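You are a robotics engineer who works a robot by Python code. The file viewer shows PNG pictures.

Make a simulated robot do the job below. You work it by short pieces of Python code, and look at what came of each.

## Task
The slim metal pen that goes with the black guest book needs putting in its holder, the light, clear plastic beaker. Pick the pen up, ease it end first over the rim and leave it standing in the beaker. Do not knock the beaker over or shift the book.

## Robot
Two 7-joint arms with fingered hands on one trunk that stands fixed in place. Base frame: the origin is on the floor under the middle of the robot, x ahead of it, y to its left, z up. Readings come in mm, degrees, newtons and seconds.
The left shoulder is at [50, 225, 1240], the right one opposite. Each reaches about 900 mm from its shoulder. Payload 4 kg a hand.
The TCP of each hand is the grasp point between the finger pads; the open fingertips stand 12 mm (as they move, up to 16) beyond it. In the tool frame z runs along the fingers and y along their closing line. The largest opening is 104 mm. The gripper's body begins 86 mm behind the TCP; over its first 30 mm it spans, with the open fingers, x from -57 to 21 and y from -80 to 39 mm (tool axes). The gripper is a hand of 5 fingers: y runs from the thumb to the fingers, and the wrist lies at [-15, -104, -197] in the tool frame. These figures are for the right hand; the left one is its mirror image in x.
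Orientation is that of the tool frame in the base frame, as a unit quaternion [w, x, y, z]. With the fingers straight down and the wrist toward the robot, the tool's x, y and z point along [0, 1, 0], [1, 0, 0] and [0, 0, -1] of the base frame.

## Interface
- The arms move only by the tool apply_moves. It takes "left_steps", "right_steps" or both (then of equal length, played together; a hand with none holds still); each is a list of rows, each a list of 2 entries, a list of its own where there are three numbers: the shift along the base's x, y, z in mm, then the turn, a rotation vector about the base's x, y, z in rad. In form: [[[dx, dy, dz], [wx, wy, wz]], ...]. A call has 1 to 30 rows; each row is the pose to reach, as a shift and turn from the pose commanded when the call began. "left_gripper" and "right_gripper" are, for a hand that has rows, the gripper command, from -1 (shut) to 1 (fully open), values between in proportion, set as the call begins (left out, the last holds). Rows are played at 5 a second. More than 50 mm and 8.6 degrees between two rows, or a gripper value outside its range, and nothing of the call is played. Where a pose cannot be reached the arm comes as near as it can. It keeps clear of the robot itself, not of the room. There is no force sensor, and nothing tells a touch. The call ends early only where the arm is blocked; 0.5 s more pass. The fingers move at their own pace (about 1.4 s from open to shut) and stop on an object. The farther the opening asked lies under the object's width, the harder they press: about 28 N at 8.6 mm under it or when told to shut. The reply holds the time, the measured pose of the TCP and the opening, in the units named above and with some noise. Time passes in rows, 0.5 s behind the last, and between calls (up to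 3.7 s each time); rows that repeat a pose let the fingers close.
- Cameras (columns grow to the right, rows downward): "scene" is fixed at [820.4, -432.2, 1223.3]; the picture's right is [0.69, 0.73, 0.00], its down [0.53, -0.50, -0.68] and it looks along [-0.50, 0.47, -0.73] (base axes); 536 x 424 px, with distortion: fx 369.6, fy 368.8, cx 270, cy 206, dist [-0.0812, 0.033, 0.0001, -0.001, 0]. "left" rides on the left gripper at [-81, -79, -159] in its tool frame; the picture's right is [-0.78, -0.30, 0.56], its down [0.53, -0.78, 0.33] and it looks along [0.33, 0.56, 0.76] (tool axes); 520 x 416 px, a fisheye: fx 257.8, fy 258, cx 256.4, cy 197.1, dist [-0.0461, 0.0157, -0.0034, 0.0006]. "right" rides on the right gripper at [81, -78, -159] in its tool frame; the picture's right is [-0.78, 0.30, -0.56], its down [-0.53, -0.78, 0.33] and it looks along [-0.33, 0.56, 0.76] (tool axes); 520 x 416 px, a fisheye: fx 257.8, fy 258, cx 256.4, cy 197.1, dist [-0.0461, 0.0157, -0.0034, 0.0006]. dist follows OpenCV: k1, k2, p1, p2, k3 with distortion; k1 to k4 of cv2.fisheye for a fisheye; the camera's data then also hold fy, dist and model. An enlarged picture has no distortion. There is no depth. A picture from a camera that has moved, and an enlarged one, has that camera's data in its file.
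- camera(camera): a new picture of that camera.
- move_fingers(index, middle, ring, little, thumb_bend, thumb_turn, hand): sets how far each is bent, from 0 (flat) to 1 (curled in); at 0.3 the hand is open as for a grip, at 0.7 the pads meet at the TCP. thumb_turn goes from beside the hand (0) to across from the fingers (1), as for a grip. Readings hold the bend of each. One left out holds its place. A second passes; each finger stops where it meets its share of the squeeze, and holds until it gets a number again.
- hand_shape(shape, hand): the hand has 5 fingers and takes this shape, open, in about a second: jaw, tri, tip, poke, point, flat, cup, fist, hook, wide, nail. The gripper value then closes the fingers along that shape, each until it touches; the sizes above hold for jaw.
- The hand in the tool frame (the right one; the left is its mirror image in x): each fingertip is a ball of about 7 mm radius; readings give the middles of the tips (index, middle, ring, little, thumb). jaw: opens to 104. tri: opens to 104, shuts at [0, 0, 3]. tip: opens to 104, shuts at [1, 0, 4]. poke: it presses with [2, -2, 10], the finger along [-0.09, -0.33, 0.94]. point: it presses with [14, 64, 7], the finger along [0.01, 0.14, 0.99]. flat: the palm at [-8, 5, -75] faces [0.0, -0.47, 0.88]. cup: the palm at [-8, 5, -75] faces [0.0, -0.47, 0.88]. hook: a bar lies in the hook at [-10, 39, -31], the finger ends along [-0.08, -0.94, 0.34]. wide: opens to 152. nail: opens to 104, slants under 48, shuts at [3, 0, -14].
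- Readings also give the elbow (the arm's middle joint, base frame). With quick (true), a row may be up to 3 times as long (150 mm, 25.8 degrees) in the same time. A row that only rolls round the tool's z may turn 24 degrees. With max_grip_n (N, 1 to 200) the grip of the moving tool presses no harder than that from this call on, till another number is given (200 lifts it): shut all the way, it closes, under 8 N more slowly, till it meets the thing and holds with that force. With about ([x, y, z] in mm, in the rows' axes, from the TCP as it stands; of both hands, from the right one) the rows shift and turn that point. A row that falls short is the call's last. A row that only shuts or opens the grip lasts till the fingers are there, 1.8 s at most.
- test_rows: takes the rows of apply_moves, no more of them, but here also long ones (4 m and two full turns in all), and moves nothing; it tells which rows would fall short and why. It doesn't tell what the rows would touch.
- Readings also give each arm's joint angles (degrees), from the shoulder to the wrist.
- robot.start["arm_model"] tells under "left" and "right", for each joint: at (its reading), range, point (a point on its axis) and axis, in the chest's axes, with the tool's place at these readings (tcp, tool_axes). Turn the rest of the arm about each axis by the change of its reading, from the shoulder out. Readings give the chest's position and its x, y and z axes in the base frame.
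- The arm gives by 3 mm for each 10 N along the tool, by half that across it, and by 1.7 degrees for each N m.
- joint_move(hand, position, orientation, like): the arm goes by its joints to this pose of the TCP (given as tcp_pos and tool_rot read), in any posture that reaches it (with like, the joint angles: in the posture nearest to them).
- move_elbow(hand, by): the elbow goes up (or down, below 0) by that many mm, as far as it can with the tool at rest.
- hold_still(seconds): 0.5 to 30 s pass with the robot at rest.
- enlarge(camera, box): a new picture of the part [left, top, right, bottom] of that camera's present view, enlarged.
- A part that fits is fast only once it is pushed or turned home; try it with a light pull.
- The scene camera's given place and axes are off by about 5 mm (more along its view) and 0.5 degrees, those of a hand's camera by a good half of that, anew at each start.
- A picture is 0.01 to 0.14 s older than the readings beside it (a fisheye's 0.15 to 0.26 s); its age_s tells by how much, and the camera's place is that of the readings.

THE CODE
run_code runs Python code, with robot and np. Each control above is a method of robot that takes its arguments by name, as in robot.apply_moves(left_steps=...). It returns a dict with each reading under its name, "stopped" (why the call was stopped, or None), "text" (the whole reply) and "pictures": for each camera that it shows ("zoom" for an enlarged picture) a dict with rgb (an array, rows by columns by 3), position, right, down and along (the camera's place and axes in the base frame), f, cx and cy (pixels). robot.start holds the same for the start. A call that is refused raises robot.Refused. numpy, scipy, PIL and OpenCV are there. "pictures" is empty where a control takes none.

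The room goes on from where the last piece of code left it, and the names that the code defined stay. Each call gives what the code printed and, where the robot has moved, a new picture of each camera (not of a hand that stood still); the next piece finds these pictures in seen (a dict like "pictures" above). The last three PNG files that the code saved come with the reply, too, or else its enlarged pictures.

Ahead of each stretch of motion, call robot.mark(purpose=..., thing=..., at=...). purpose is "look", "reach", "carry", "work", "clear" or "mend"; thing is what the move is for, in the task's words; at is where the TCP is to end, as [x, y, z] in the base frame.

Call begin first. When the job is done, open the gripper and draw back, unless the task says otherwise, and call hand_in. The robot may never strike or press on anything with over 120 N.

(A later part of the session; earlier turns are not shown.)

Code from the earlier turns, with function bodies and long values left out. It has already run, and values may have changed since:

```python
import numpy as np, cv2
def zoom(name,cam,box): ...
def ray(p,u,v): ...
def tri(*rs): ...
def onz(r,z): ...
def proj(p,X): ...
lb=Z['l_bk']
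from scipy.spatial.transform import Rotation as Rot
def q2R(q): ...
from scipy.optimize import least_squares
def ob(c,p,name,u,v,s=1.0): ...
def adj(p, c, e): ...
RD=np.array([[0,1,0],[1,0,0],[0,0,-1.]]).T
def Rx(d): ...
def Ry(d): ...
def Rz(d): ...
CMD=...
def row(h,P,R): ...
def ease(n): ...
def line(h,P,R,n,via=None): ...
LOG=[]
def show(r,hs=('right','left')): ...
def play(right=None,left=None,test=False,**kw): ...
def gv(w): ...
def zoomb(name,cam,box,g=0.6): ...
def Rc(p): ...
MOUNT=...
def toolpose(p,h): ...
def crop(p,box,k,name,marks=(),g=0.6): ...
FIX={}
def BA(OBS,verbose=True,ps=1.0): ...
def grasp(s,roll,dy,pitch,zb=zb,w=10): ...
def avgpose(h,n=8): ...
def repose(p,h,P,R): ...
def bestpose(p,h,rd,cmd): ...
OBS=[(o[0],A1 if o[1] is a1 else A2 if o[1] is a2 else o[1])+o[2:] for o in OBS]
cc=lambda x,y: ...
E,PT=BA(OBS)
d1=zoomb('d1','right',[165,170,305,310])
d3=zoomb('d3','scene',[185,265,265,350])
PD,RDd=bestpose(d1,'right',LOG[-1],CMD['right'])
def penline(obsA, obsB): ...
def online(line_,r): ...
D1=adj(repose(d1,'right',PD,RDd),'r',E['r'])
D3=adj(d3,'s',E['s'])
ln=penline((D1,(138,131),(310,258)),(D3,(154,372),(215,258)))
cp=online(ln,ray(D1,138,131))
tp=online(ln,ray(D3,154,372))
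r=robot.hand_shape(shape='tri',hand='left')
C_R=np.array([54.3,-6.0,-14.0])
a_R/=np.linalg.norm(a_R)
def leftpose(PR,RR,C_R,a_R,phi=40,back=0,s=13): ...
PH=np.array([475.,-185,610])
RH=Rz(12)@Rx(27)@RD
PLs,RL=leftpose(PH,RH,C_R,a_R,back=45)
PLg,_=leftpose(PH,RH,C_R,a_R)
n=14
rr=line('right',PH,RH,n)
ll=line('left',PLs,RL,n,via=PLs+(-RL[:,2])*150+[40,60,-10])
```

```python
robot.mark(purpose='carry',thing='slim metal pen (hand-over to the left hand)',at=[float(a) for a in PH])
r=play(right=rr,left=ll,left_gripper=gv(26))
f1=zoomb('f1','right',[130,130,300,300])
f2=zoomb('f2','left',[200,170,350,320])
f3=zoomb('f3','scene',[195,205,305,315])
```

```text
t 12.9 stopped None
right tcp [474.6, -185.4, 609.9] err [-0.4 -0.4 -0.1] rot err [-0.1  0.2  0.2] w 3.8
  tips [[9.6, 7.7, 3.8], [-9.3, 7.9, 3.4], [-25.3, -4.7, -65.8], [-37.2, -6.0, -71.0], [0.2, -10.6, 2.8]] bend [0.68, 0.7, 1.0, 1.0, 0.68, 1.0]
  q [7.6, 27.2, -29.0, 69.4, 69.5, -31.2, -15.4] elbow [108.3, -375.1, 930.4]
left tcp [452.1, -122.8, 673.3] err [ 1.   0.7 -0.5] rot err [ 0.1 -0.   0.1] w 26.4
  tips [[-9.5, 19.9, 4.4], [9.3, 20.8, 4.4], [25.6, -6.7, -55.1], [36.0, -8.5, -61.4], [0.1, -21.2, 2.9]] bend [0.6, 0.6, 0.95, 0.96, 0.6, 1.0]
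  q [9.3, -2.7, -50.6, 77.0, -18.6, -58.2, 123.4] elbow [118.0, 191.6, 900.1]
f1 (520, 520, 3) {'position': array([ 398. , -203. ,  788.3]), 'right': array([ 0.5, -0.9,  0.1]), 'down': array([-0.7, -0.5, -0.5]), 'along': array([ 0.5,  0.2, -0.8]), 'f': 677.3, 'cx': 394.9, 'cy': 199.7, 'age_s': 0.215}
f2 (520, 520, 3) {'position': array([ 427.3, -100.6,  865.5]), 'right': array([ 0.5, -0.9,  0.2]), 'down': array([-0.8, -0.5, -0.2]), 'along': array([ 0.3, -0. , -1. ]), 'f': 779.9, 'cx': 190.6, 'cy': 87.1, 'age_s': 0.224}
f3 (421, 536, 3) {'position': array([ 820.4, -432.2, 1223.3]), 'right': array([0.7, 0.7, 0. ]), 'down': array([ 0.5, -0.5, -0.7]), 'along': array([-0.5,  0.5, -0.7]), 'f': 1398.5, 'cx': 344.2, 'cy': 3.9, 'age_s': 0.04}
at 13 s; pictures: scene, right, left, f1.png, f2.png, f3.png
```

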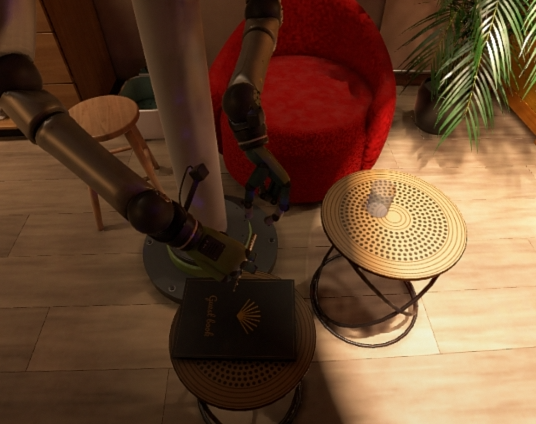

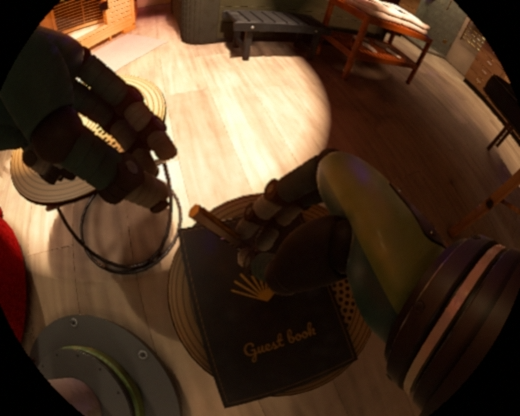

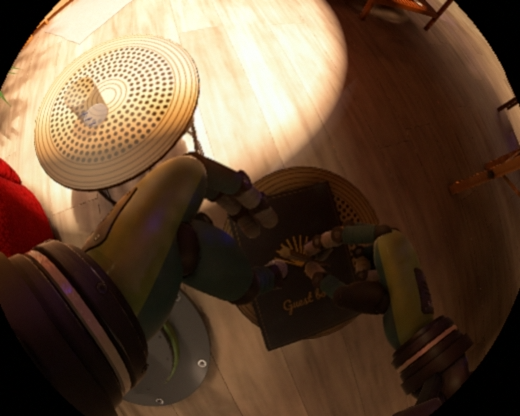

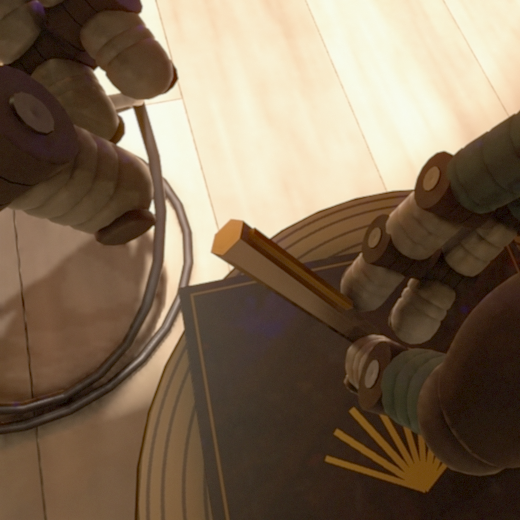

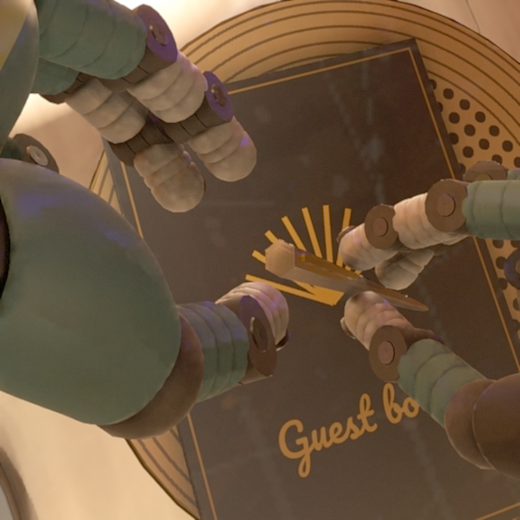

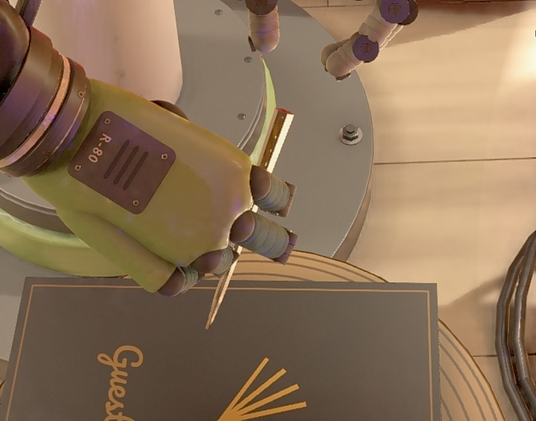

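```python
g2=zoomb('g2','left',[235,195,335,295])
g3=zoomb('g3','scene',[222,205,290,295])
g1=zoomb('g1','right',[140,130,260,250])
PR_,RR_=bestpose(g1,'right',LOG[-1],CMD['right']);PL_,RL_=bestpose(g2,'left',LOG[-1],CMD['left'])
print(PR_,PL_,toolpose(g1,'right')[0],toolpose(g2,'left')[0])
G1=repose(g1,'right',PR_,RR_);G2=repose(g2,'left',PL_,RL_)
tl=np.array([[-9.1,20.5,4.1],[9.1,20.6,4.0],[0,-21.2,2.7]])
def circ(q,X,rr): return (*proj(q,X),rr*q['f']/((X-q['position'])@q['along']))
for nm,p,c in (('g2',G2,'l'),('g3',g3,'s'),('g1',G1,'r')):
    q=adj(p,c,E[c])
    mk=[circ(q,PL_+RL_@t,rr_) for t,rr_ in zip(tl,(7,7,8))]+[proj(q,PR_+RR_@(C_R-a_R*s)) for s in (0,127.5)]
    print(nm,np.round([m[:2] for m in mk],1).tolist())
    crop(p,(0,0,p['rgb'].shape[1],p['rgb'].shape[0]),2,nm,mk)
```

```text
g2 (520, 520, 3) {'position': array([ 427.3, -100.6,  865.5]), 'right': array([ 0.5, -0.9,  0.2]), 'down': array([-0.8, -0.5, -0.2]), 'along': array([ 0.3, -0. , -1. ]), 'f': 1221.3, 'cx': 108.5, 'cy': 10.0, 'age_s': 0.224}
g3 (421, 536, 3) {'position': array([ 820.4, -432.2, 1223.3]), 'right': array([0.7, 0.7, 0. ]), 'down': array([ 0.5, -0.5, -0.7]), 'along': array([-0.5,  0.5, -0.7]), 'f': 1716.4, 'cx': 333.2, 'cy': 4.4, 'age_s': 0.04}
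g1 (520, 520, 3) {'position': array([ 398. , -203. ,  788.3]), 'right': array([ 0.5, -0.9,  0.1]), 'down': array([-0.7, -0.5, -0.5]), 'along': array([ 0.5,  0.2, -0.8]), 'f': 1002.0, 'cx': 505.2, 'cy': 291.9, 'age_s': 0.215}
[ 474.5 -185.5  609.8] [ 452.  -123.   673.5] [ 473.8 -186.2  609.6] [ 452.8 -122.7  673.4]
g2 [[176.9, 108.8], [92.1, 162.0], [214.5, 367.2], [260.7, 273.9], [489.9, 356.7]]
g3 [[327.8, 82.6], [318.9, 72.4], [234.2, 46.9], [256.4, 132.8], [160.9, 401.8]]
g1 [[147.6, 107.5], [63.5, 183.9], [95.0, 286.3], [265.0, 330.9], [652.6, 618.8]]
at 13 s; pictures: g2.png, g3.png, g1.png
```

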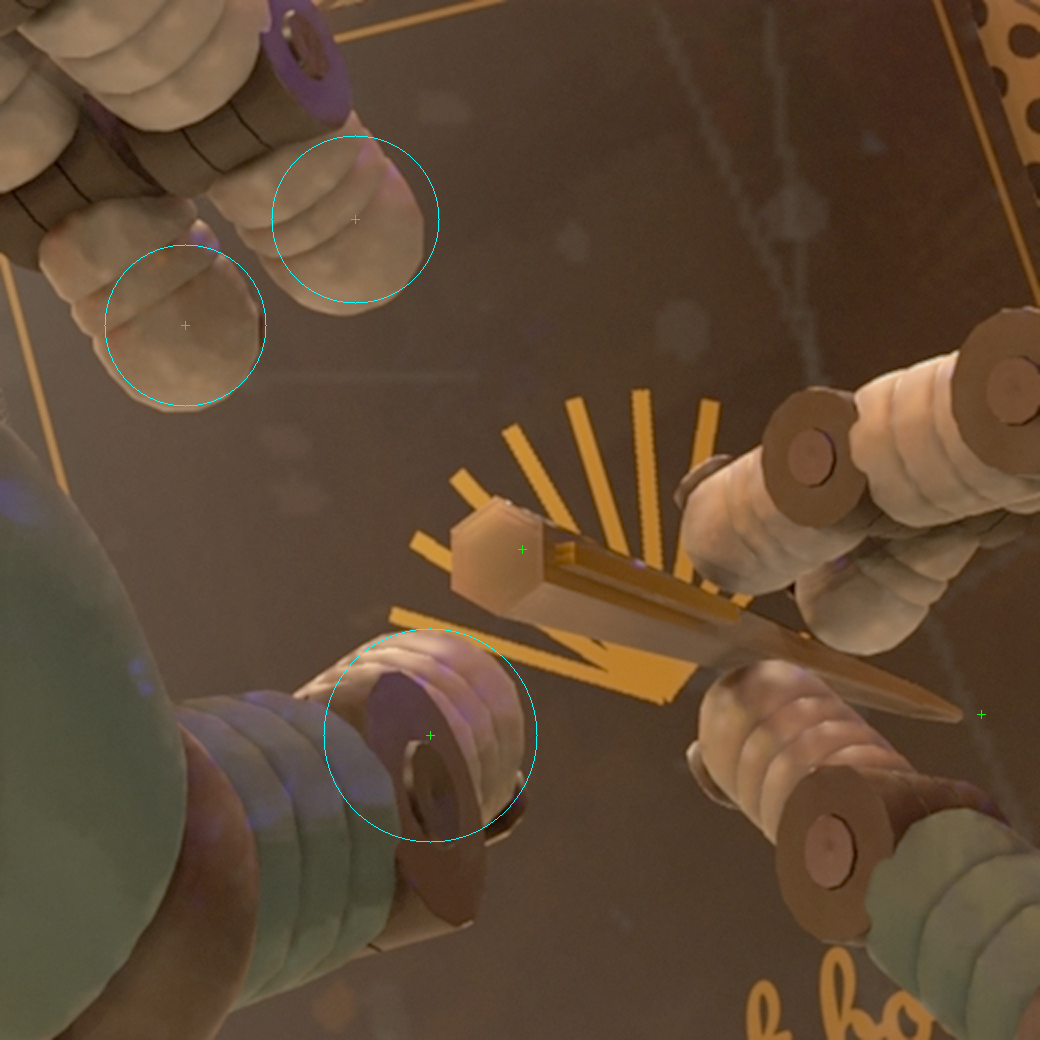

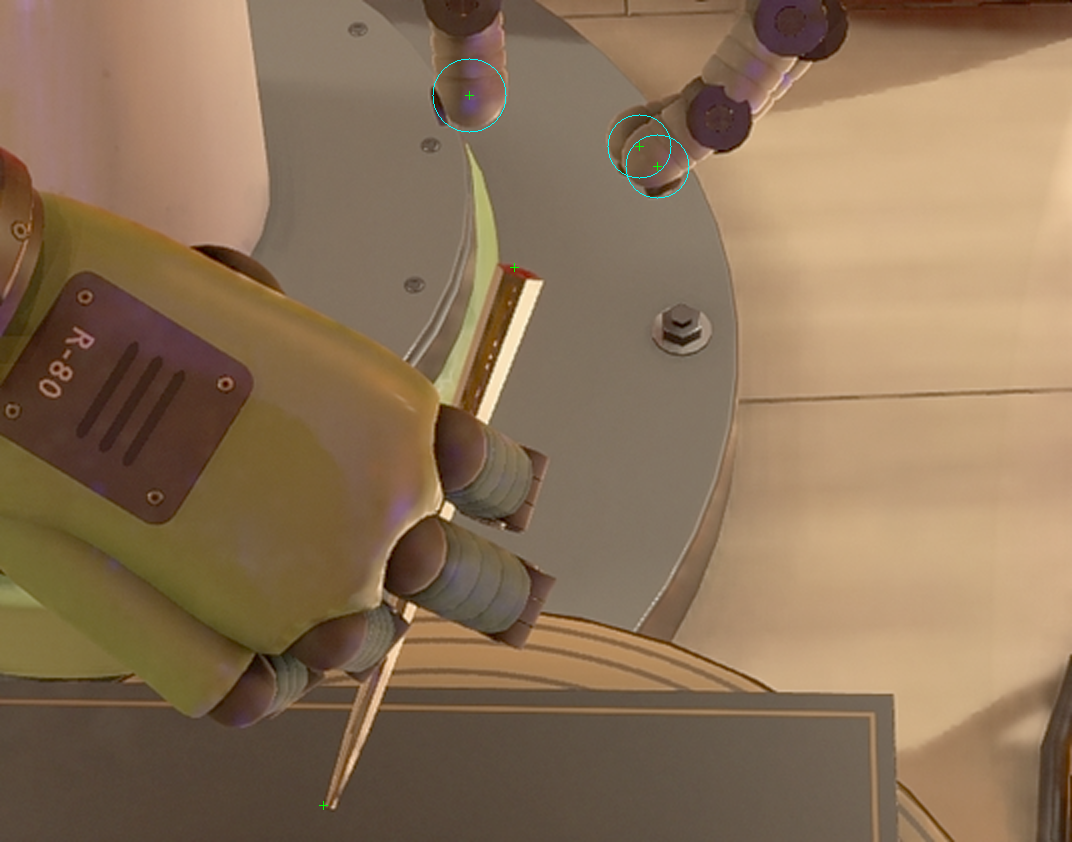

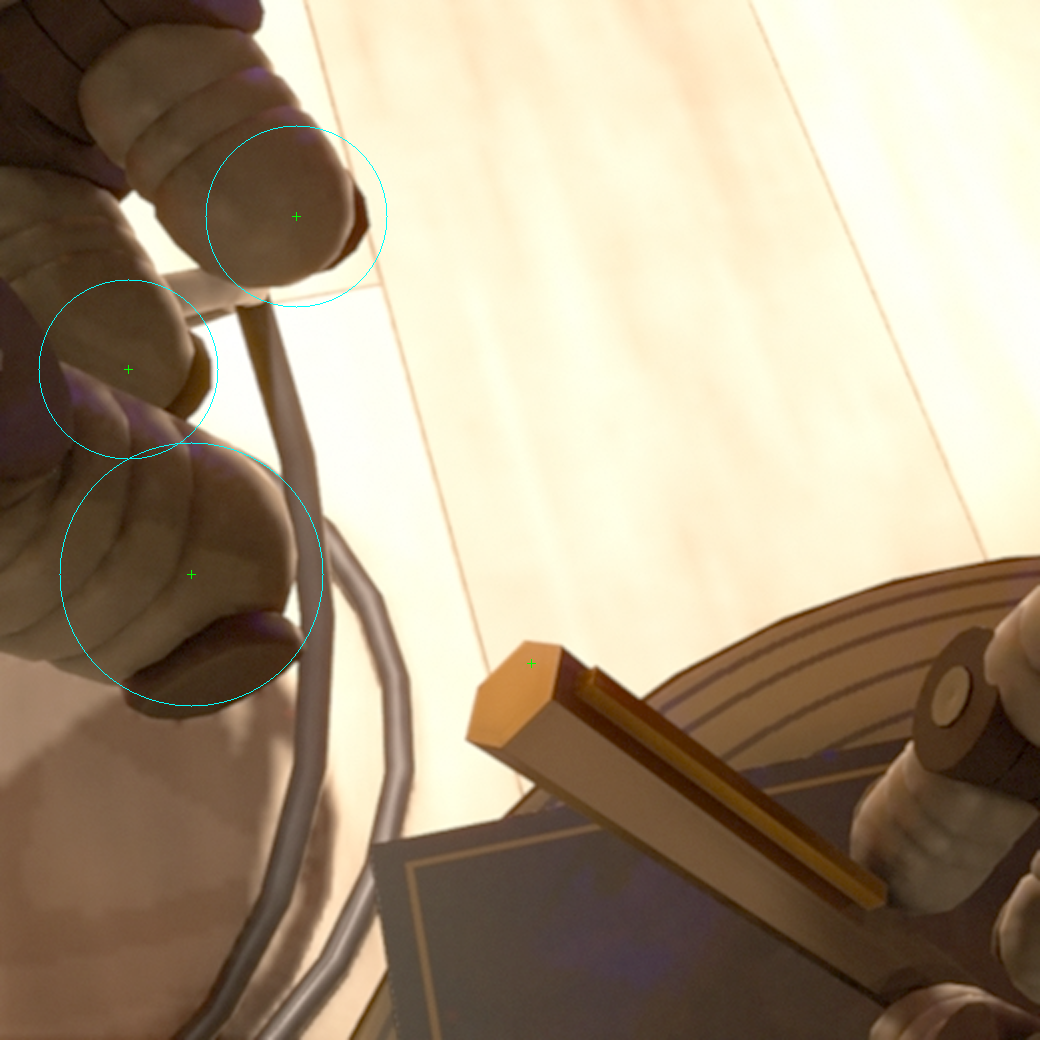

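```python
qL=adj(G2,'l',E['l']);qS=adj(g3,'s',E['s']);qR=adj(G1,'r',E['r'])
TL=PL_+tl@RL_.T
def shift(q,pts,uvs):
    # lateral camera shift (mm) that makes the known points match
    d=[]
    for X,uv in zip(pts,uvs):
        o,e=ray(q,*uv);t=(X-o)@e;d.append(X-(o+e*t))
    print('shift',np.round(d,1).tolist());q=dict(q);q['position']=q['position']+np.mean(d,0);return q
qL2=shift(qL,TL,[(170.6,115.2),(89.2,165.2),(209.6,367)])
qS2=shift(qS,TL[[0,2]],[(327.2,80.7),(234.7,46.2)])
qR2=shift(qR,TL[:2],[(131,98.7),(51,172)])
for a,b,c in ((qL,qS,qR),(qL2,qS2,qR2)):
    cp,e1=tri(ray(a,248,277.7),ray(b,259.6,135.6),ray(c,256.7,346.7));tp,e2=tri(ray(a,480,357.7),ray(b,165.7,403))
    print(cp,e1,tp,e2,np.linalg.norm(cp-tp))
    print(' in left',RL_.T@(cp-PL_),RL_.T@(tp-PL_),' in right',RR_.T@(cp-PR_),RR_.T@(tp-PR_))
```

```text
shift [[1.4, -0.3, 0.4], [0.7, -0.1, 0.1], [0.3, -0.6, 0.2]]
shift [[0.6, -0.2, -0.5], [0.0, -0.3, -0.2]]
shift [[0.8, -2.2, -1.2], [0.0, -2.0, -1.5]]
[ 458.9 -144.4  642.7] [0.6, 0.9, 0.4] [ 487.3 -227.8  551.7] [0.9, 0.9] 126.64974040480746
 in left [ 4.2  2.7 37.8] [  3.2   2.7 164.4]  in right [53.7 -6.6 -9.6] [-65.6   3.7  31.8]
[ 459.5 -145.4  641.8] [0.2, 1.6, 1.6] [ 488.  -228.2  552. ] [0.8, 0.8] 125.45775862096977
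 in left [ 3.9  2.8 39.2] [  2.4   2.8 164.6]  in right [52.3 -6.3 -9.3] [-66.    4.4  31.2]
at 13 s; pictures: none, as the robot has not moved
```

```python
PLg=CMD['left'][0]+RL@np.array([4.0,0.2,47.8])
robot.mark(purpose='reach',thing='slim metal pen (cap end, hand-over)',at=[float(a) for a in PLg])
r=play(left=line('left',PLg,RL,5,via=CMD['left'][0]+RL@np.array([4.0,0.2,20])),left_gripper=gv(20))
show(r,['right'])
h2=zoomb('h2','left',[235,195,335,295])
h3=zoomb('h3','scene',[222,205,290,295])
h1=zoomb('h1','right',[160,170,280,290])
```

```text
t 14.3 stopped None
left tcp [457.0, -152.7, 635.5] err [-1.7  0.5 -1.4] rot err [ 0.1 -0.   0.1] w 19.1
  tips [[-8.4, 17.3, 4.0], [9.5, 17.5, 4.1], [25.6, -6.7, -55.1], [36.8, -7.9, -61.9], [0.5, -18.8, 3.0]] bend [0.63, 0.62, 0.95, 0.96, 0.63, 1.0]
  q [17.7, -5.0, -61.9, 62.4, -16.8, -53.4, 136.8] elbow [160.8, 176.7, 912.5]
t 14.3 stopped None
right tcp [474.4, -185.6, 609.7] err [-0.6 -0.6 -0.3] rot err [-0.1  0.2  0.2] w 3.8
  tips [[9.6, 7.7, 3.8], [-9.3, 7.9, 3.4], [-25.3, -4.7, -65.8], [-37.2, -6.0, -71.0], [0.2, -10.6, 2.8]] bend [0.68, 0.7, 1.0, 1.0, 0.68, 1.0]
  q [7.6, 27.2, -29.0, 69.4, 69.5, -31.2, -15.4] elbow [108.3, -375.1, 930.4]
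h2 (520, 520, 3) {'position': array([ 432.4, -131.6,  827.9]), 'right': array([ 0.5, -0.9,  0.2]), 'down': array([-0.8, -0.5, -0.2]), 'along': array([ 0.3, -0. , -1. ]), 'f': 1221.3, 'cx': 108.5, 'cy': 10.0, 'age_s': 0.233}
h3 (421, 536, 3) {'position': array([ 820.4, -432.2, 1223.3]), 'right': array([0.7, 0.7, 0. ]), 'down': array([ 0.5, -0.5, -0.7]), 'along': array([-0.5,  0.5, -0.7]), 'f': 1716.4, 'cx': 333.2, 'cy': 4.4, 'age_s': 0.048}
h1 (520, 520, 3) {'position': array([ 397.7, -203.1,  788.1]), 'right': array([ 0.5, -0.9,  0.1]), 'down': array([-0.7, -0.5, -0.5]), 'along': array([ 0.5,  0.2, -0.8]), 'f': 1011.2, 'cx': 421.9, 'cy': 113.0, 'age_s': 0.224}
at 14 s; pictures: scene, left, h2.png, h3.png, h1.png
```

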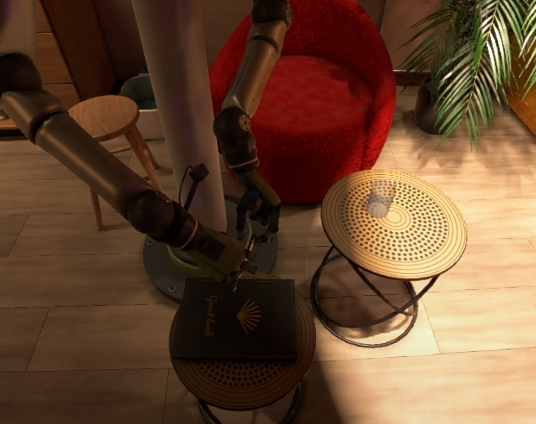

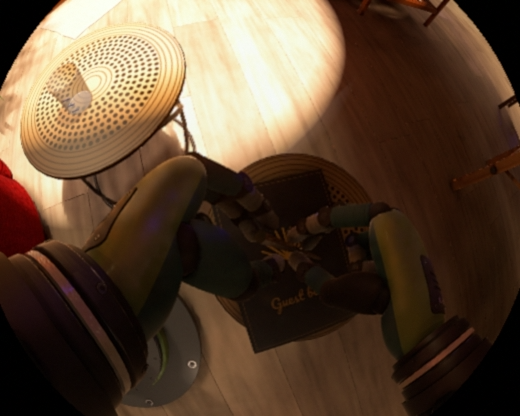

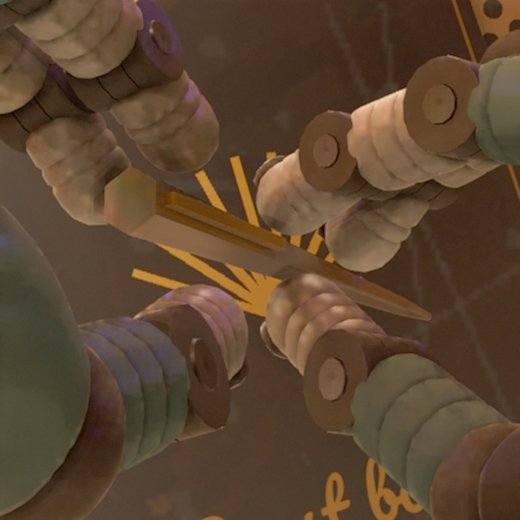

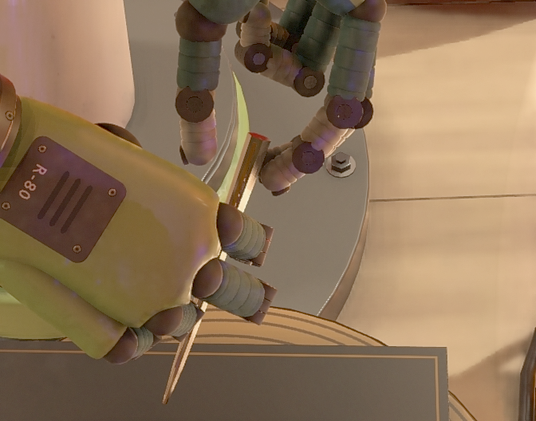

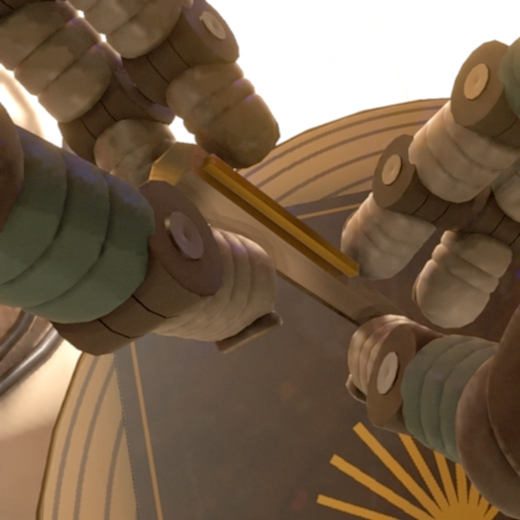

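```python
PL_,RL_=bestpose(h2,'left',LOG[-1],CMD['left']);print(PL_,toolpose(h2,'left')[0])
tl2=np.array([[-9.0,17.2,4.1],[9.2,17.3,4.0],[0,-18.4,2.8]]);TL=PL_+tl2@RL_.T
qL=adj(repose(h2,'left',PL_,RL_),'l',E['l']);qS=adj(h3,'s',E['s'])
PR_,RR_=bestpose(h1,'right',LOG[-1],CMD['right']);qR=adj(repose(h1,'right',PR_,RR_),'r',E['r'])
print([proj(q,X).round(1).tolist() for q in (qL,qS,qR) for X in TL])
qL2=shift(qL,TL,[(177,131),(92,184),(197,338)])
qS2=shift(qS,TL[[2]],[(199,149)])
qR2=shift(qR,TL[:1],[(237,126)])
for a,b,c in ((qL,qS,qR),(qL2,qS2,qR2)):
    cp,e1=tri(ray(a,131,198),ray(b,258.5,136),ray(c,172,168));tp,e2=tri(ray(a,431,317),ray(b,165,403))
    print(cp,e1,tp,e2,np.linalg.norm(cp-tp))
    print(' in left',RL_.T@(cp-PL_),RL_.T@(tp-PL_),' in right',RR_.T@(cp-PR_),RR_.T@(tp-PR_))
```

```text
[ 457.9 -153.2  636.1] [ 458.2 -153.5  635.8]
[[182.9, 125.5], [97.2, 178.7], [208.4, 349.8], [279.0, 180.5], [271.3, 168.2], [199.6, 149.7], [252.5, 135.2], [177.4, 198.1], [244.5, 300.0]]
shift [[1.2, -0.4, 0.3], [1.2, -0.3, 0.2], [-0.6, -2.3, 0.4]]
shift [[0.3, 0.0, -0.2]]
shift [[0.4, -3.0, -0.9]]
[ 459.3 -144.8  643. ] [0.8, 0.6, 0.8] [ 487.6 -227.9  552.1] [0.5, 0.5] 126.308135481423
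 in left [ -1.7   3.5 -10.1] [ -2.6   3.6 116.2]  in right [ 53.5  -6.2 -10.1] [-65.4   4.2  31.2]
[ 459.9 -146.2  642.4] [0.8, 2.0, 2.1] [ 488.3 -228.5  553.1] [0.8, 0.8] 124.73493224291975
 in left [-2.4  3.2 -8.7] [ -3.8   3.3 116. ]  in right [ 51.9  -5.9 -10.3] [-65.6   4.8  30.1]
at 14 s; pictures: none, as the robot has not moved
```

```python
PLc=CMD['left'][0]+RL@np.array([-1.8,0.6,0])
robot.mark(purpose='reach',thing='slim metal pen (cap end, hand-over)',at=[float(a) for a in PLc])
r=play(left=[(PLc,RL)]*5,left_gripper=-1,max_grip_n=7)
show(r,['right'])
i2=zoomb('i2','left',[235,195,335,295])
i3=zoomb('i3','scene',[222,205,290,295])
i1=zoomb('i1','right',[160,170,280,290])
```

```text
t 15.7 stopped None
left tcp [459.8, -152.9, 635.9] err [-0.6  0.6 -1.8] rot err [0.2 0.  0.1] w 3.8
  tips [[-9.0, 11.0, 3.8], [8.2, 7.1, 3.7], [25.7, -6.5, -58.8], [35.5, -6.8, -64.5], [0.3, -8.2, 2.3]] bend [0.67, 0.7, 0.98, 0.98, 0.69, 1.0]
  q [18.9, -4.7, -63.5, 62.2, -15.5, -53.7, 137.8] elbow [171.0, 181.1, 913.7]
t 15.7 stopped None
right tcp [474.5, -185.5, 609.9] err [-0.5 -0.5 -0.1] rot err [-0.1  0.2  0.2] w 5.0
  tips [[8.9, 8.4, 3.8], [-8.2, 6.8, 2.5], [-25.3, -4.7, -65.8], [-37.2, -6.0, -71.0], [0.2, -10.6, 2.8]] bend [0.69, 0.7, 1.0, 1.0, 0.67, 1.0]
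  q [7.6, 27.2, -29.0, 69.4, 69.5, -31.2, -15.4] elbow [108.3, -375.1, 930.4]
i2 (520, 520, 3) {'position': array([ 435. , -131.8,  828.1]), 'right': array([ 0.5, -0.9,  0.1]), 'down': array([-0.8, -0.5, -0.2]), 'along': array([ 0.3, -0. , -1. ]), 'f': 1221.3, 'cx': 108.5, 'cy': 10.0, 'age_s': 0.235}
i3 (421, 536, 3) {'position': array([ 820.4, -432.2, 1223.3]), 'right': array([0.7, 0.7, 0. ]), 'down': array([ 0.5, -0.5, -0.7]), 'along': array([-0.5,  0.5, -0.7]), 'f': 1716.4, 'cx': 333.2, 'cy': 4.4, 'age_s': 0.017}
i1 (520, 520, 3) {'position': array([ 397.8, -203.1,  788.3]), 'right': array([ 0.5, -0.9,  0.1]), 'down': array([-0.7, -0.5, -0.5]), 'along': array([ 0.5,  0.2, -0.8]), 'f': 1011.2, 'cx': 421.9, 'cy': 113.0, 'age_s': 0.226}
at 16 s; pictures: scene, left, i2.png, i3.png, i1.png
```

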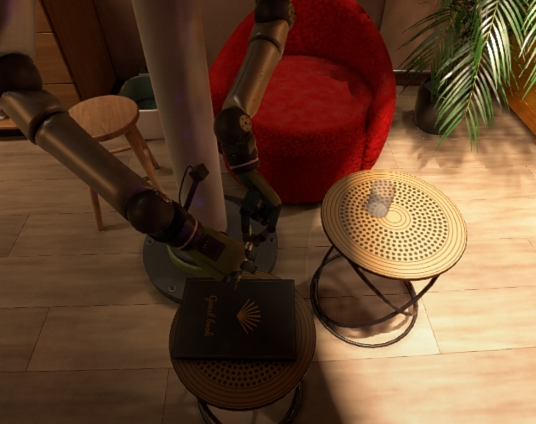

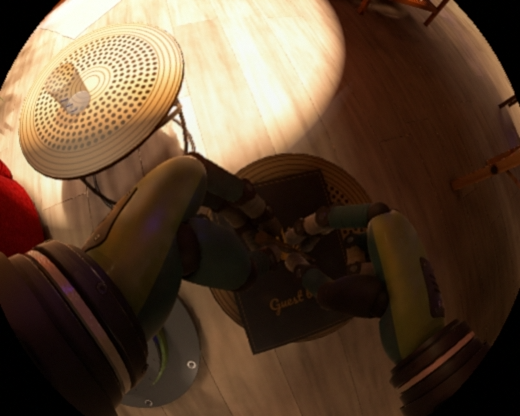

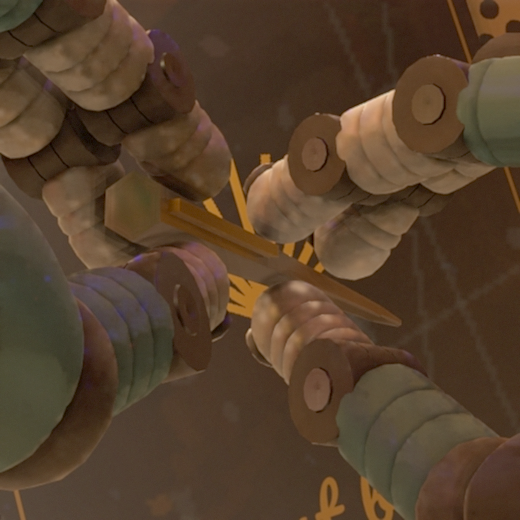

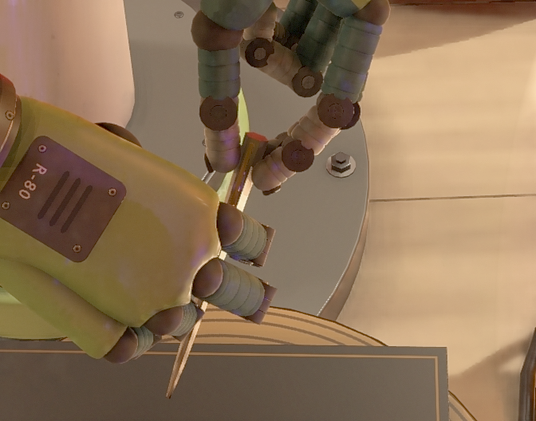

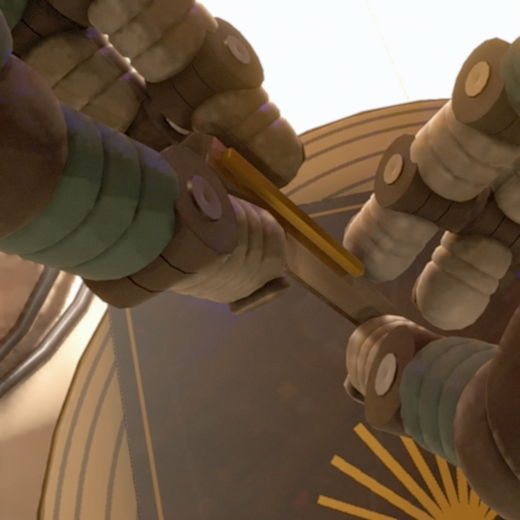

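```python
PRb=PH+RH@np.array([-60,0,-95])
print(PRb)
robot.mark(purpose='clear',thing='slim metal pen (right hand lets go)',at=[float(a) for a in PRb])
rows=[(PH,RH)]*2+line('right',PRb,RH,7,via=PH+RH@np.array([-8,0,-45]))
r=play(right=rows,right_gripper=gv(36))
show(r,['left'])
j2=zoomb('j2','left',[235,195,335,295])
j3=zoomb('j3','scene',[222,205,290,295])
j1=zoomb('j1','right',[110,170,250,310])
```

```text
[ 495.1 -279.5  667.4]
t 19.1 stopped None
right tcp [495.1, -280.3, 668.3] err [ 0.  -0.8  0.9] rot err [-0.1  0.2  0.2] w 35.5
  tips [[8.9, 24.6, 4.4], [-7.5, 24.8, 3.8], [-24.9, -6.7, -54.5], [-36.8, -7.3, -62.2], [0.1, -25.7, 2.5]] bend [0.56, 0.56, 0.95, 0.96, 0.56, 1.0]
  q [8.5, 36.9, -23.2, 72.4, 80.1, -39.6, -20.4] elbow [110.6, -429.7, 961.1]
t 19.1 stopped None
left tcp [459.9, -152.9, 636.2] err [-0.5  0.6 -1.5] rot err [0.2 0.  0.1] w 2.1
  tips [[-9.4, 9.8, 4.1], [10.3, 6.1, 4.3], [24.7, -5.2, -64.3], [36.6, -5.9, -68.8], [0.0, -7.4, 2.4]] bend [0.67, 0.7, 1.0, 1.0, 0.69, 1.0]
  q [18.9, -4.7, -63.5, 62.2, -15.5, -53.7, 137.8] elbow [171.0, 181.1, 913.7]
j2 (520, 520, 3) {'position': array([ 435.1, -131.8,  828.3]), 'right': array([ 0.5, -0.9,  0.1]), 'down': array([-0.8, -0.5, -0.2]), 'along': array([ 0.3, -0. , -1. ]), 'f': 1221.3, 'cx': 108.5, 'cy': 10.0, 'age_s': 0.224}
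j3 (421, 536, 3) {'position': array([ 820.4, -432.2, 1223.3]), 'right': array([0.7, 0.7, 0. ]), 'down': array([ 0.5, -0.5, -0.7]), 'along': array([-0.5,  0.5, -0.7]), 'f': 1716.4, 'cx': 333.2, 'cy': 4.4, 'age_s': 0.039}
j1 (520, 520, 3) {'position': array([ 417.8, -297.1,  846.2]), 'right': array([ 0.5, -0.9,  0.1]), 'down': array([-0.7, -0.5, -0.5]), 'along': array([ 0.5,  0.2, -0.8]), 'f': 757.4, 'cx': 538.7, 'cy': 97.8, 'age_s': 0.215}
at 19 s; pictures: scene, right, j2.png, j3.png, j1.png
```

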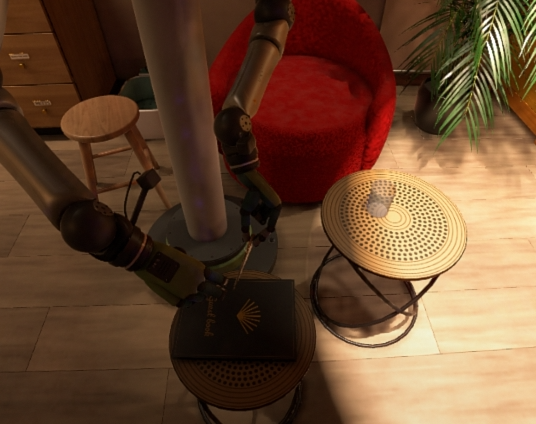

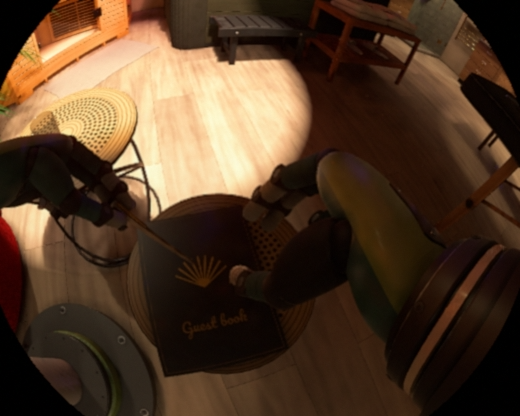

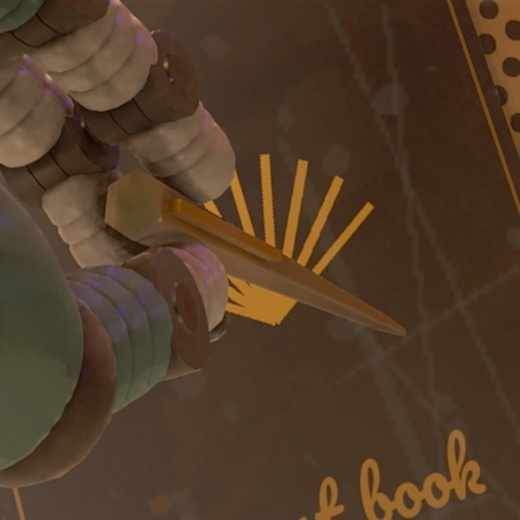

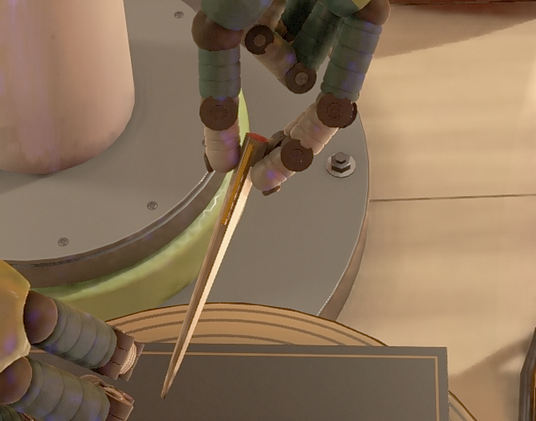

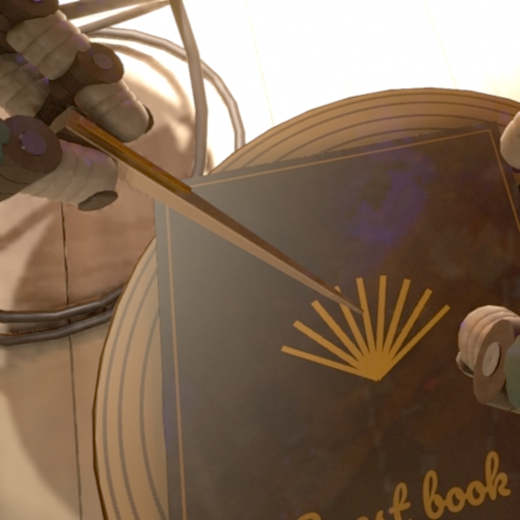

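```python
PL_,RL_=bestpose(j2,'left',LOG[-1],CMD['left']);PR_,RR_=bestpose(j1,'right',LOG[-1],CMD['right'])
qL=adj(repose(j2,'left',PL_,RL_),'l',E['l']);qS=adj(j3,'s',E['s']);qR=adj(repose(j1,'right',PR_,RR_),'r',E['r'])
cp,e1=tri(ray(qL,134,206),ray(qS,256.5,136),ray(qR,63,120));tp,e2=tri(ray(qL,405,333),ray(qS,163,397),ray(qR,362,312))
print(cp,e1,tp,e2,np.linalg.norm(cp-tp))
C_L,T_L=RL_.T@(cp-PL_),RL_.T@(tp-PL_);print(C_L,T_L)
k2=zoom('k2','left',[35,50,125,130])
k3=zoom('k3','scene',[358,172,412,230])
k4=zoomb('k4','left',[240,160,360,360])
```

```text
[ 461.5 -146.9  645.5] [0.8, 1.1, 1.6] [ 483.7 -226.7  548.2] [0.7, 1.5, 2.0] 127.78200490813018
[ -3.5   1.4 -10.3] [  4.7   2.2 117.2]
k2 (520, 520, 3) {'position': array([ 435.1, -131.8,  828.3]), 'right': array([ 0.5, -0.9,  0.1]), 'down': array([-0.8, -0.5, -0.2]), 'along': array([ 0.3, -0. , -1. ]), 'f': 555.3, 'cx': 844.1, 'cy': 622.7, 'age_s': 0.224}
k3 (421, 536, 3) {'position': array([ 820.4, -432.2, 1223.3]), 'right': array([0.7, 0.7, 0. ]), 'down': array([ 0.5, -0.5, -0.7]), 'along': array([-0.5,  0.5, -0.7]), 'f': 2643.4, 'cx': -562.8, 'cy': 246.7, 'age_s': 0.039}
k4 (520, 520, 3) {'position': array([ 435.1, -131.8,  828.3]), 'right': array([ 0.5, -0.9,  0.1]), 'down': array([-0.8, -0.5, -0.2]), 'along': array([ 0.3, -0. , -1. ]), 'f': 538.9, 'cx': 141.2, 'cy': 83.1, 'age_s': 0.224}
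at 19 s; pictures: k2.png, k3.png, k4.png
```

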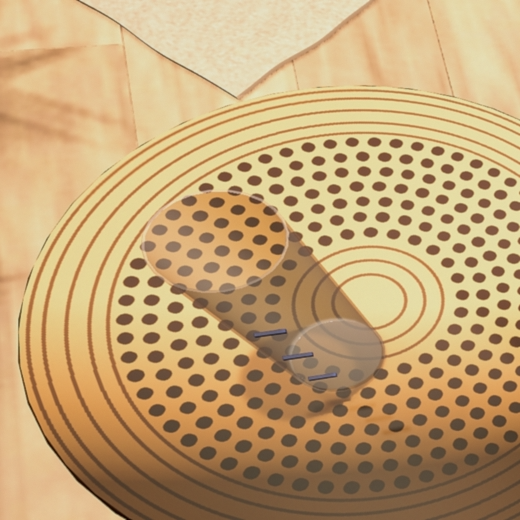

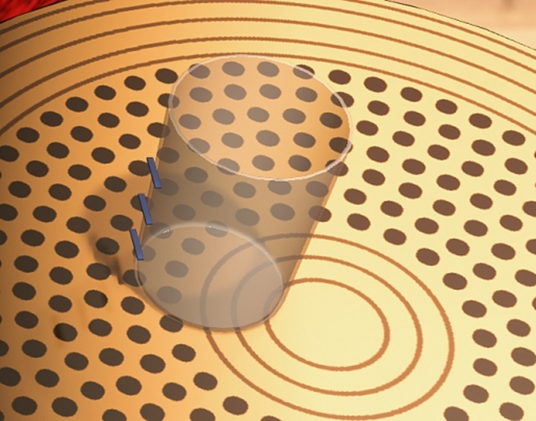

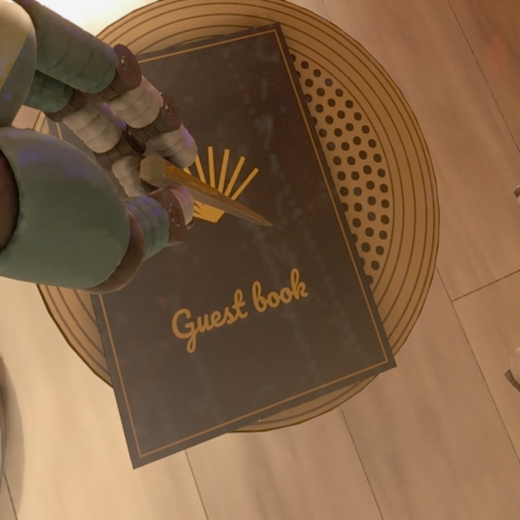

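```python
K2=repose(k2,'left',PL_,RL_);K4=repose(k4,'left',PL_,RL_);J2=repose(j2,'left',PL_,RL_);J1=repose(j1,'right',PR_,RR_)
ob('l',K2,('P','tc'),370,301,1.5);ob('l',K2,('P','rim'),216,241,2.5);ob('l',K2,('P','bot'),336,355,2.5)
ob('l',K4,('K','c1'),139,457);ob('l',K4,('K','c2'),390,364);ob('l',K4,('K','c4'),275,30);ob('l',K4,('K','G'),191,351.5,1.5)
ob('l',J2,('K','fan'),276,323,2);ob('l',J2,('K','fan9'),372,204,1.5)
ob('r',J1,('K','fan'),377,379.5,1.5);ob('r',J1,('K','fan1'),282,348);ob('r',J1,('K','fan9'),448,305.5);ob('r',J1,('K','c4'),490.5,130)
Pg,Rg=toolpose(G2,'left')
for i,uv in enumerate([(170.6,115.2),(89.2,165.2),(209.6,367)]):
    FIX[('F','g%d'%i)]=Pg+Rg@tl[i];ob('l',G2,('F','g%d'%i),*uv,4)
ob('s',g3,('F','g0'),327.2,80.7,2.5);ob('s',g3,('F','g2'),234.7,46.2,2.5)
E,PT=BA(OBS)
def ring(c,r,n=72):
    t=np.linspace(0,2*np.pi,n,endpoint=False);return np.array(c)+r*np.c_[np.cos(t),np.sin(t),0*t]
VW=[(adj(k3,'s',E['s']),[(168,100),(351,135),(245,55),(275,180),(200,152),(320,80)],[(135,263),(283,288),(195,222),(228,329)]),
    (adj(lb,'l',E['l']),[(93,245),(321,262),(197,126),(217,376)],[(206,245),(385,265),(283,161),(305,349)]),
    (adj(K2,'l',E['l']),[(143,243),(289,236),(222,191),(213,292)],[(289,357),(383,353),(340,319),(333,392)])]
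def fitring(VW,k,x0):
    def f(x):
        r=[]
        for v in VW:
            for uv in v[k]:
                X=onz(ray(v[0],*uv),x[2]);r.append(np.hypot(*(X[:2]-x[:2]))-x[3])
        return r
    s=least_squares(f,x0);print(s.x,np.round(s.fun,1));return s.x
RIM=fitring(VW,1,[511,268,537,35]);BOT=fitring(VW,2,[511,268,452,30])
```

```text
cost 42.550121260317546 n 236 98
s [-1.   1.6 -6.7] [-0.11, -0.42, -0.5]
r [-0.5  1.1  2.4] [0.3, -0.17, 0.21]
l [-3.9 -1.4  0.3] [-0.03, -0.31, -0.03]
[244.6  49.1   3.6 143.  140.2  -0.1 434.2] [0.6 2.6 0.1 0.4 2.2 0.1 0.9]
('K', 'G') [ 399.7 -254.7  434.2] [0.6 0.5]
('K', 'c1') [ 328.8 -255.8  434.2] [0.6 0.4]
('K', 'c2') [ 464.  -385.3  434.2] [0.7 0.7]
('K', 'c3') [505.8 -70.  434.2] [0.7 0.6]
('K', 'c4') [ 643.  -198.6  434.2] [0.9 0.6]
('K', 'fan') [ 484.8 -228.   434.2] [0.6 0.4]
('K', 'fan1') [ 472.6 -177.6  434.2] [0.6 0.4]
('K', 'fan9') [ 535.3 -237.3  434.2] [0.6 0.5]
('P', 'bot') [512.2 268.3 449.5] [1.  1.5 2.5]
('P', 'cap') [ 450.7 -208.9  439.7] [0.7 0.5 1.4]
('P', 'rim') [511.9 268.  537.8] [0.9 1.3 2. ]
('P', 'tc') [559.  282.2 448.6] [0.9 1.2 2. ]
('P', 'tip') [ 492.9 -329.7  440.7] [0.9 0.8 2.2]
big [('r', ('F', 'a4'), [1.4, 2.0]), ('r', ('K', 'c4'), [-1.7, -1.6]), ('l', ('K', 'c2'), [-2.2, -1.5])]
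[512.9 267.7 539.   33.2] [ 0.5  0.   0.4 -0.  -1.2  0.2 -0.2  0.2 -0.6  0.6 -1.   1.3  0.  -0.3]
[512.7 267.4 450.9  28.9] [-0.2  0.1  0.4 -0.6  0.4  0.3 -0.1  0.2 -1.1  0.2  0.1  0.3]
at 19 s; pictures: none, as the robot has not moved
```

```python
BC=np.array([512.6,267.8]);ZR,ZF=539.,451.
def pen_pose(tipw,theta,az,C_L,T_L):
    # left tool pose that puts the pen's tip at tipw, leaning theta toward azimuth az (the tool's +x side)
    a=(C_L-T_L)/np.linalg.norm(C_L-T_L)
    Rn=Rz(az-90)@Rx(-theta)@RD
    v=np.cross(a,[0,0,-1.]);Rf=Rot.from_rotvec(v/np.linalg.norm(v)*np.arcsin(np.linalg.norm(v))).as_matrix()
    R=Rn@Rf
    return np.array(tipw)-R@T_L,R
AZ=105;TH=21;ld=np.array([np.cos(np.radians(AZ)),np.sin(np.radians(AZ))])
P1,R1=pen_pose([*(BC+ld*4),ZR+15],TH,AZ,C_L,T_L)
P2,R2=pen_pose([*(BC-ld*8),ZF+1],TH,AZ,C_L,T_L)
print(P1,P2,(R1@(C_L-T_L))/127.7*100)
ll=line('left',P1,R1,17,via=[485,235,765])
print(np.linalg.norm(np.diff([CMD['left'][0]]+[x[0] for x in ll],axis=0),axis=1))
print(np.array([p+R@T_L for p,R in ll]))
r=play(left=ll+[(P2,R2)],test=True)
if 'every row is in reach' in r['text']:
    robot.mark(purpose='carry',thing='slim metal pen into the clear plastic beaker',at=[float(a) for a in P2])
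    r=play(left=ll)
    m2=zoom('m2','left',[235,195,375,335])
    m3=zoom('m3','scene',[345,135,425,225])
```

```text
[498.6 314.4 662.5] [501.7 302.9 560.5] [-9.3 34.6 93.4]
[17.1 26.6 34.7 41.  44.9 46.5 45.9 43.4 39.4 34.6 29.4 24.4 19.9 15.9
 12.2  8.9  5.5]
[[ 484.4 -210.6  554.3]
 [ 485.3 -184.4  561.4]
 [ 486.6 -150.1  570.3]
 [ 488.1 -109.3  580. ]
 [ 490.   -64.2  589.5]
 [ 492.   -16.8  597.8]
 [ 494.2   30.7  603.9]
 [ 496.4   76.2  607.4]
 [ 498.7  118.1  607.7]
 [ 501.   155.3  604.9]
 [ 503.2  187.   599.4]
 [ 505.3  213.   591.8]
 [ 507.1  233.5  582.9]
 [ 508.7  249.   573.8]
 [ 510.   260.   565.3]
 [ 511.   267.4  558.5]
 [ 511.6  271.7  554. ]]
every row is in reach
left fingertips at the last pose, as now bent (base frame): [[514.0, 296.0, 560.0], [506.0, 311.0, 553.0], [485.0, 349.0, 608.0], [480.0, 362.0, 608.0], [495.0, 300.0, 558.0]]
t 22.9 stopped None
left tcp [500.6, 314.9, 661.9] err [ 2.   0.5 -0.6] rot err [ 0.1 -0.2 -0.1] w 0.1
  tips [[-9.4, 9.8, 4.1], [9.0, 5.1, 4.0], [24.7, -5.2, -64.3], [36.6, -5.9, -68.8], [0.7, -9.2, 3.3]] bend [0.67, 0.7, 1.0, 1.0, 0.7, 1.0]
  q [25.8, 54.8, -70.3, 81.4, 5.5, -15.4, 100.6] elbow [147.9, 501.3, 1048.8]
m2 (520, 520, 3) {'position': array([426.9, 289. , 841.9]), 'right': array([-0. , -1. , -0.2]), 'down': array([-0.8,  0.1, -0.5]), 'along': array([ 0.5,  0.1, -0.8]), 'f': 772.6, 'cx': 75.2, 'cy': 6.6, 'age_s': 0.23}
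m3 (421, 536, 3) {'position': array([ 820.4, -432.2, 1223.3]), 'right': array([0.7, 0.7, 0. ]), 'down': array([ 0.5, -0.5, -0.7]), 'along': array([-0.5,  0.5, -0.7]), 'f': 1696.8, 'cx': -267.1, 'cy': 332.4, 'age_s': 0.046}
at 23 s; pictures: scene, left, m2.png, m3.png
```

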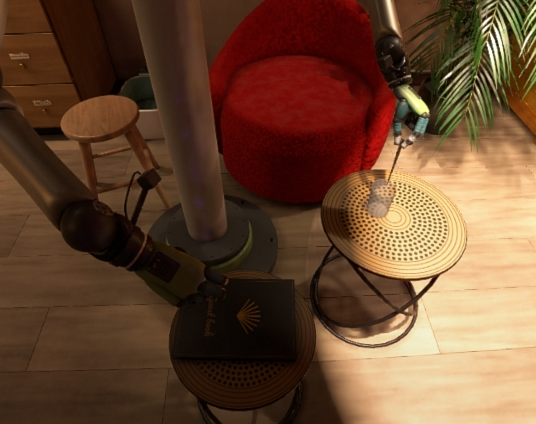

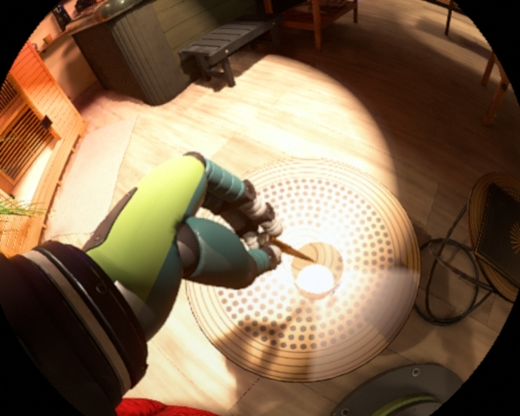

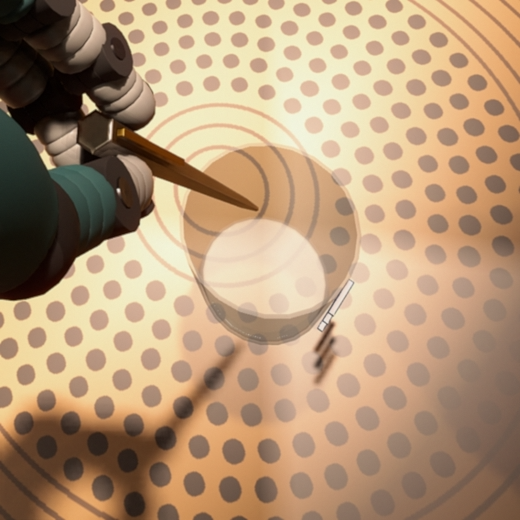

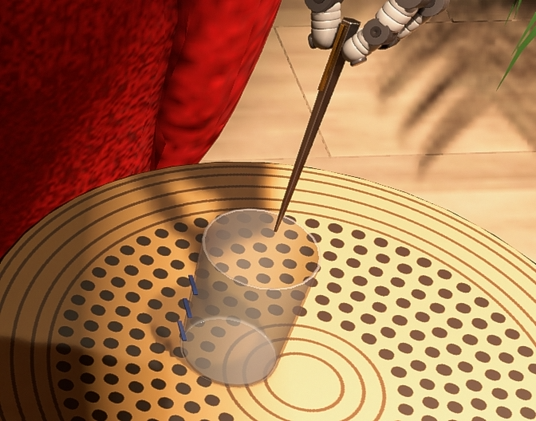

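```python
PL_,RL_=bestpose(m2,'left',LOG[-1],CMD['left']);print(PL_,toolpose(m2,'left')[0])
m4=zoom('m4','left',[280,230,355,305])
M2=repose(m2,'left',PL_,RL_);M4=repose(m4,'left',PL_,RL_)
qL=adj(M2,'l',E['l']);qS=adj(m3,'s',E['s'])
cp,e1=tri(ray(qL,93,131),ray(qS,351,22));tp,e2=tri(ray(qL,258,209),ray(qS,276,231))
print(cp,e1,tp,e2,np.linalg.norm(cp-tp));print(RL_.T@(cp-PL_),RL_.T@(tp-PL_))
q4=adj(M4,'l',E['l'])
mk=[proj(q4,X) for X in ring(RIM[:3],RIM[3],24)]+[proj(q4,X) for X in ring(BOT[:3],BOT[3],24)]+[proj(q4,PT[('P','tc')]),proj(q4,tp)]
crop(m4,(0,0,520,520),2,'m4',mk,g=1.5)
```

```text
[500.2 314.9 662.6] [501.3 315.5 663.5]
m4 (520, 520, 3) {'position': array([426.9, 289. , 841.9]), 'right': array([-0. , -1. , -0.2]), 'down': array([-0.8,  0.1, -0.5]), 'along': array([ 0.5,  0.1, -0.8]), 'f': 1488.9, 'cx': -134.2, 'cy': -191.6, 'age_s': 0.23}
[502.1 316.  670.5] [0.8, 0.8] [516.  273.4 551.7] [0.1, 0.1] 126.94581581152153
[-2.8  2.1 -7.3] [  6.3   5.  119.3]
at 23 s; pictures: m4.png
```

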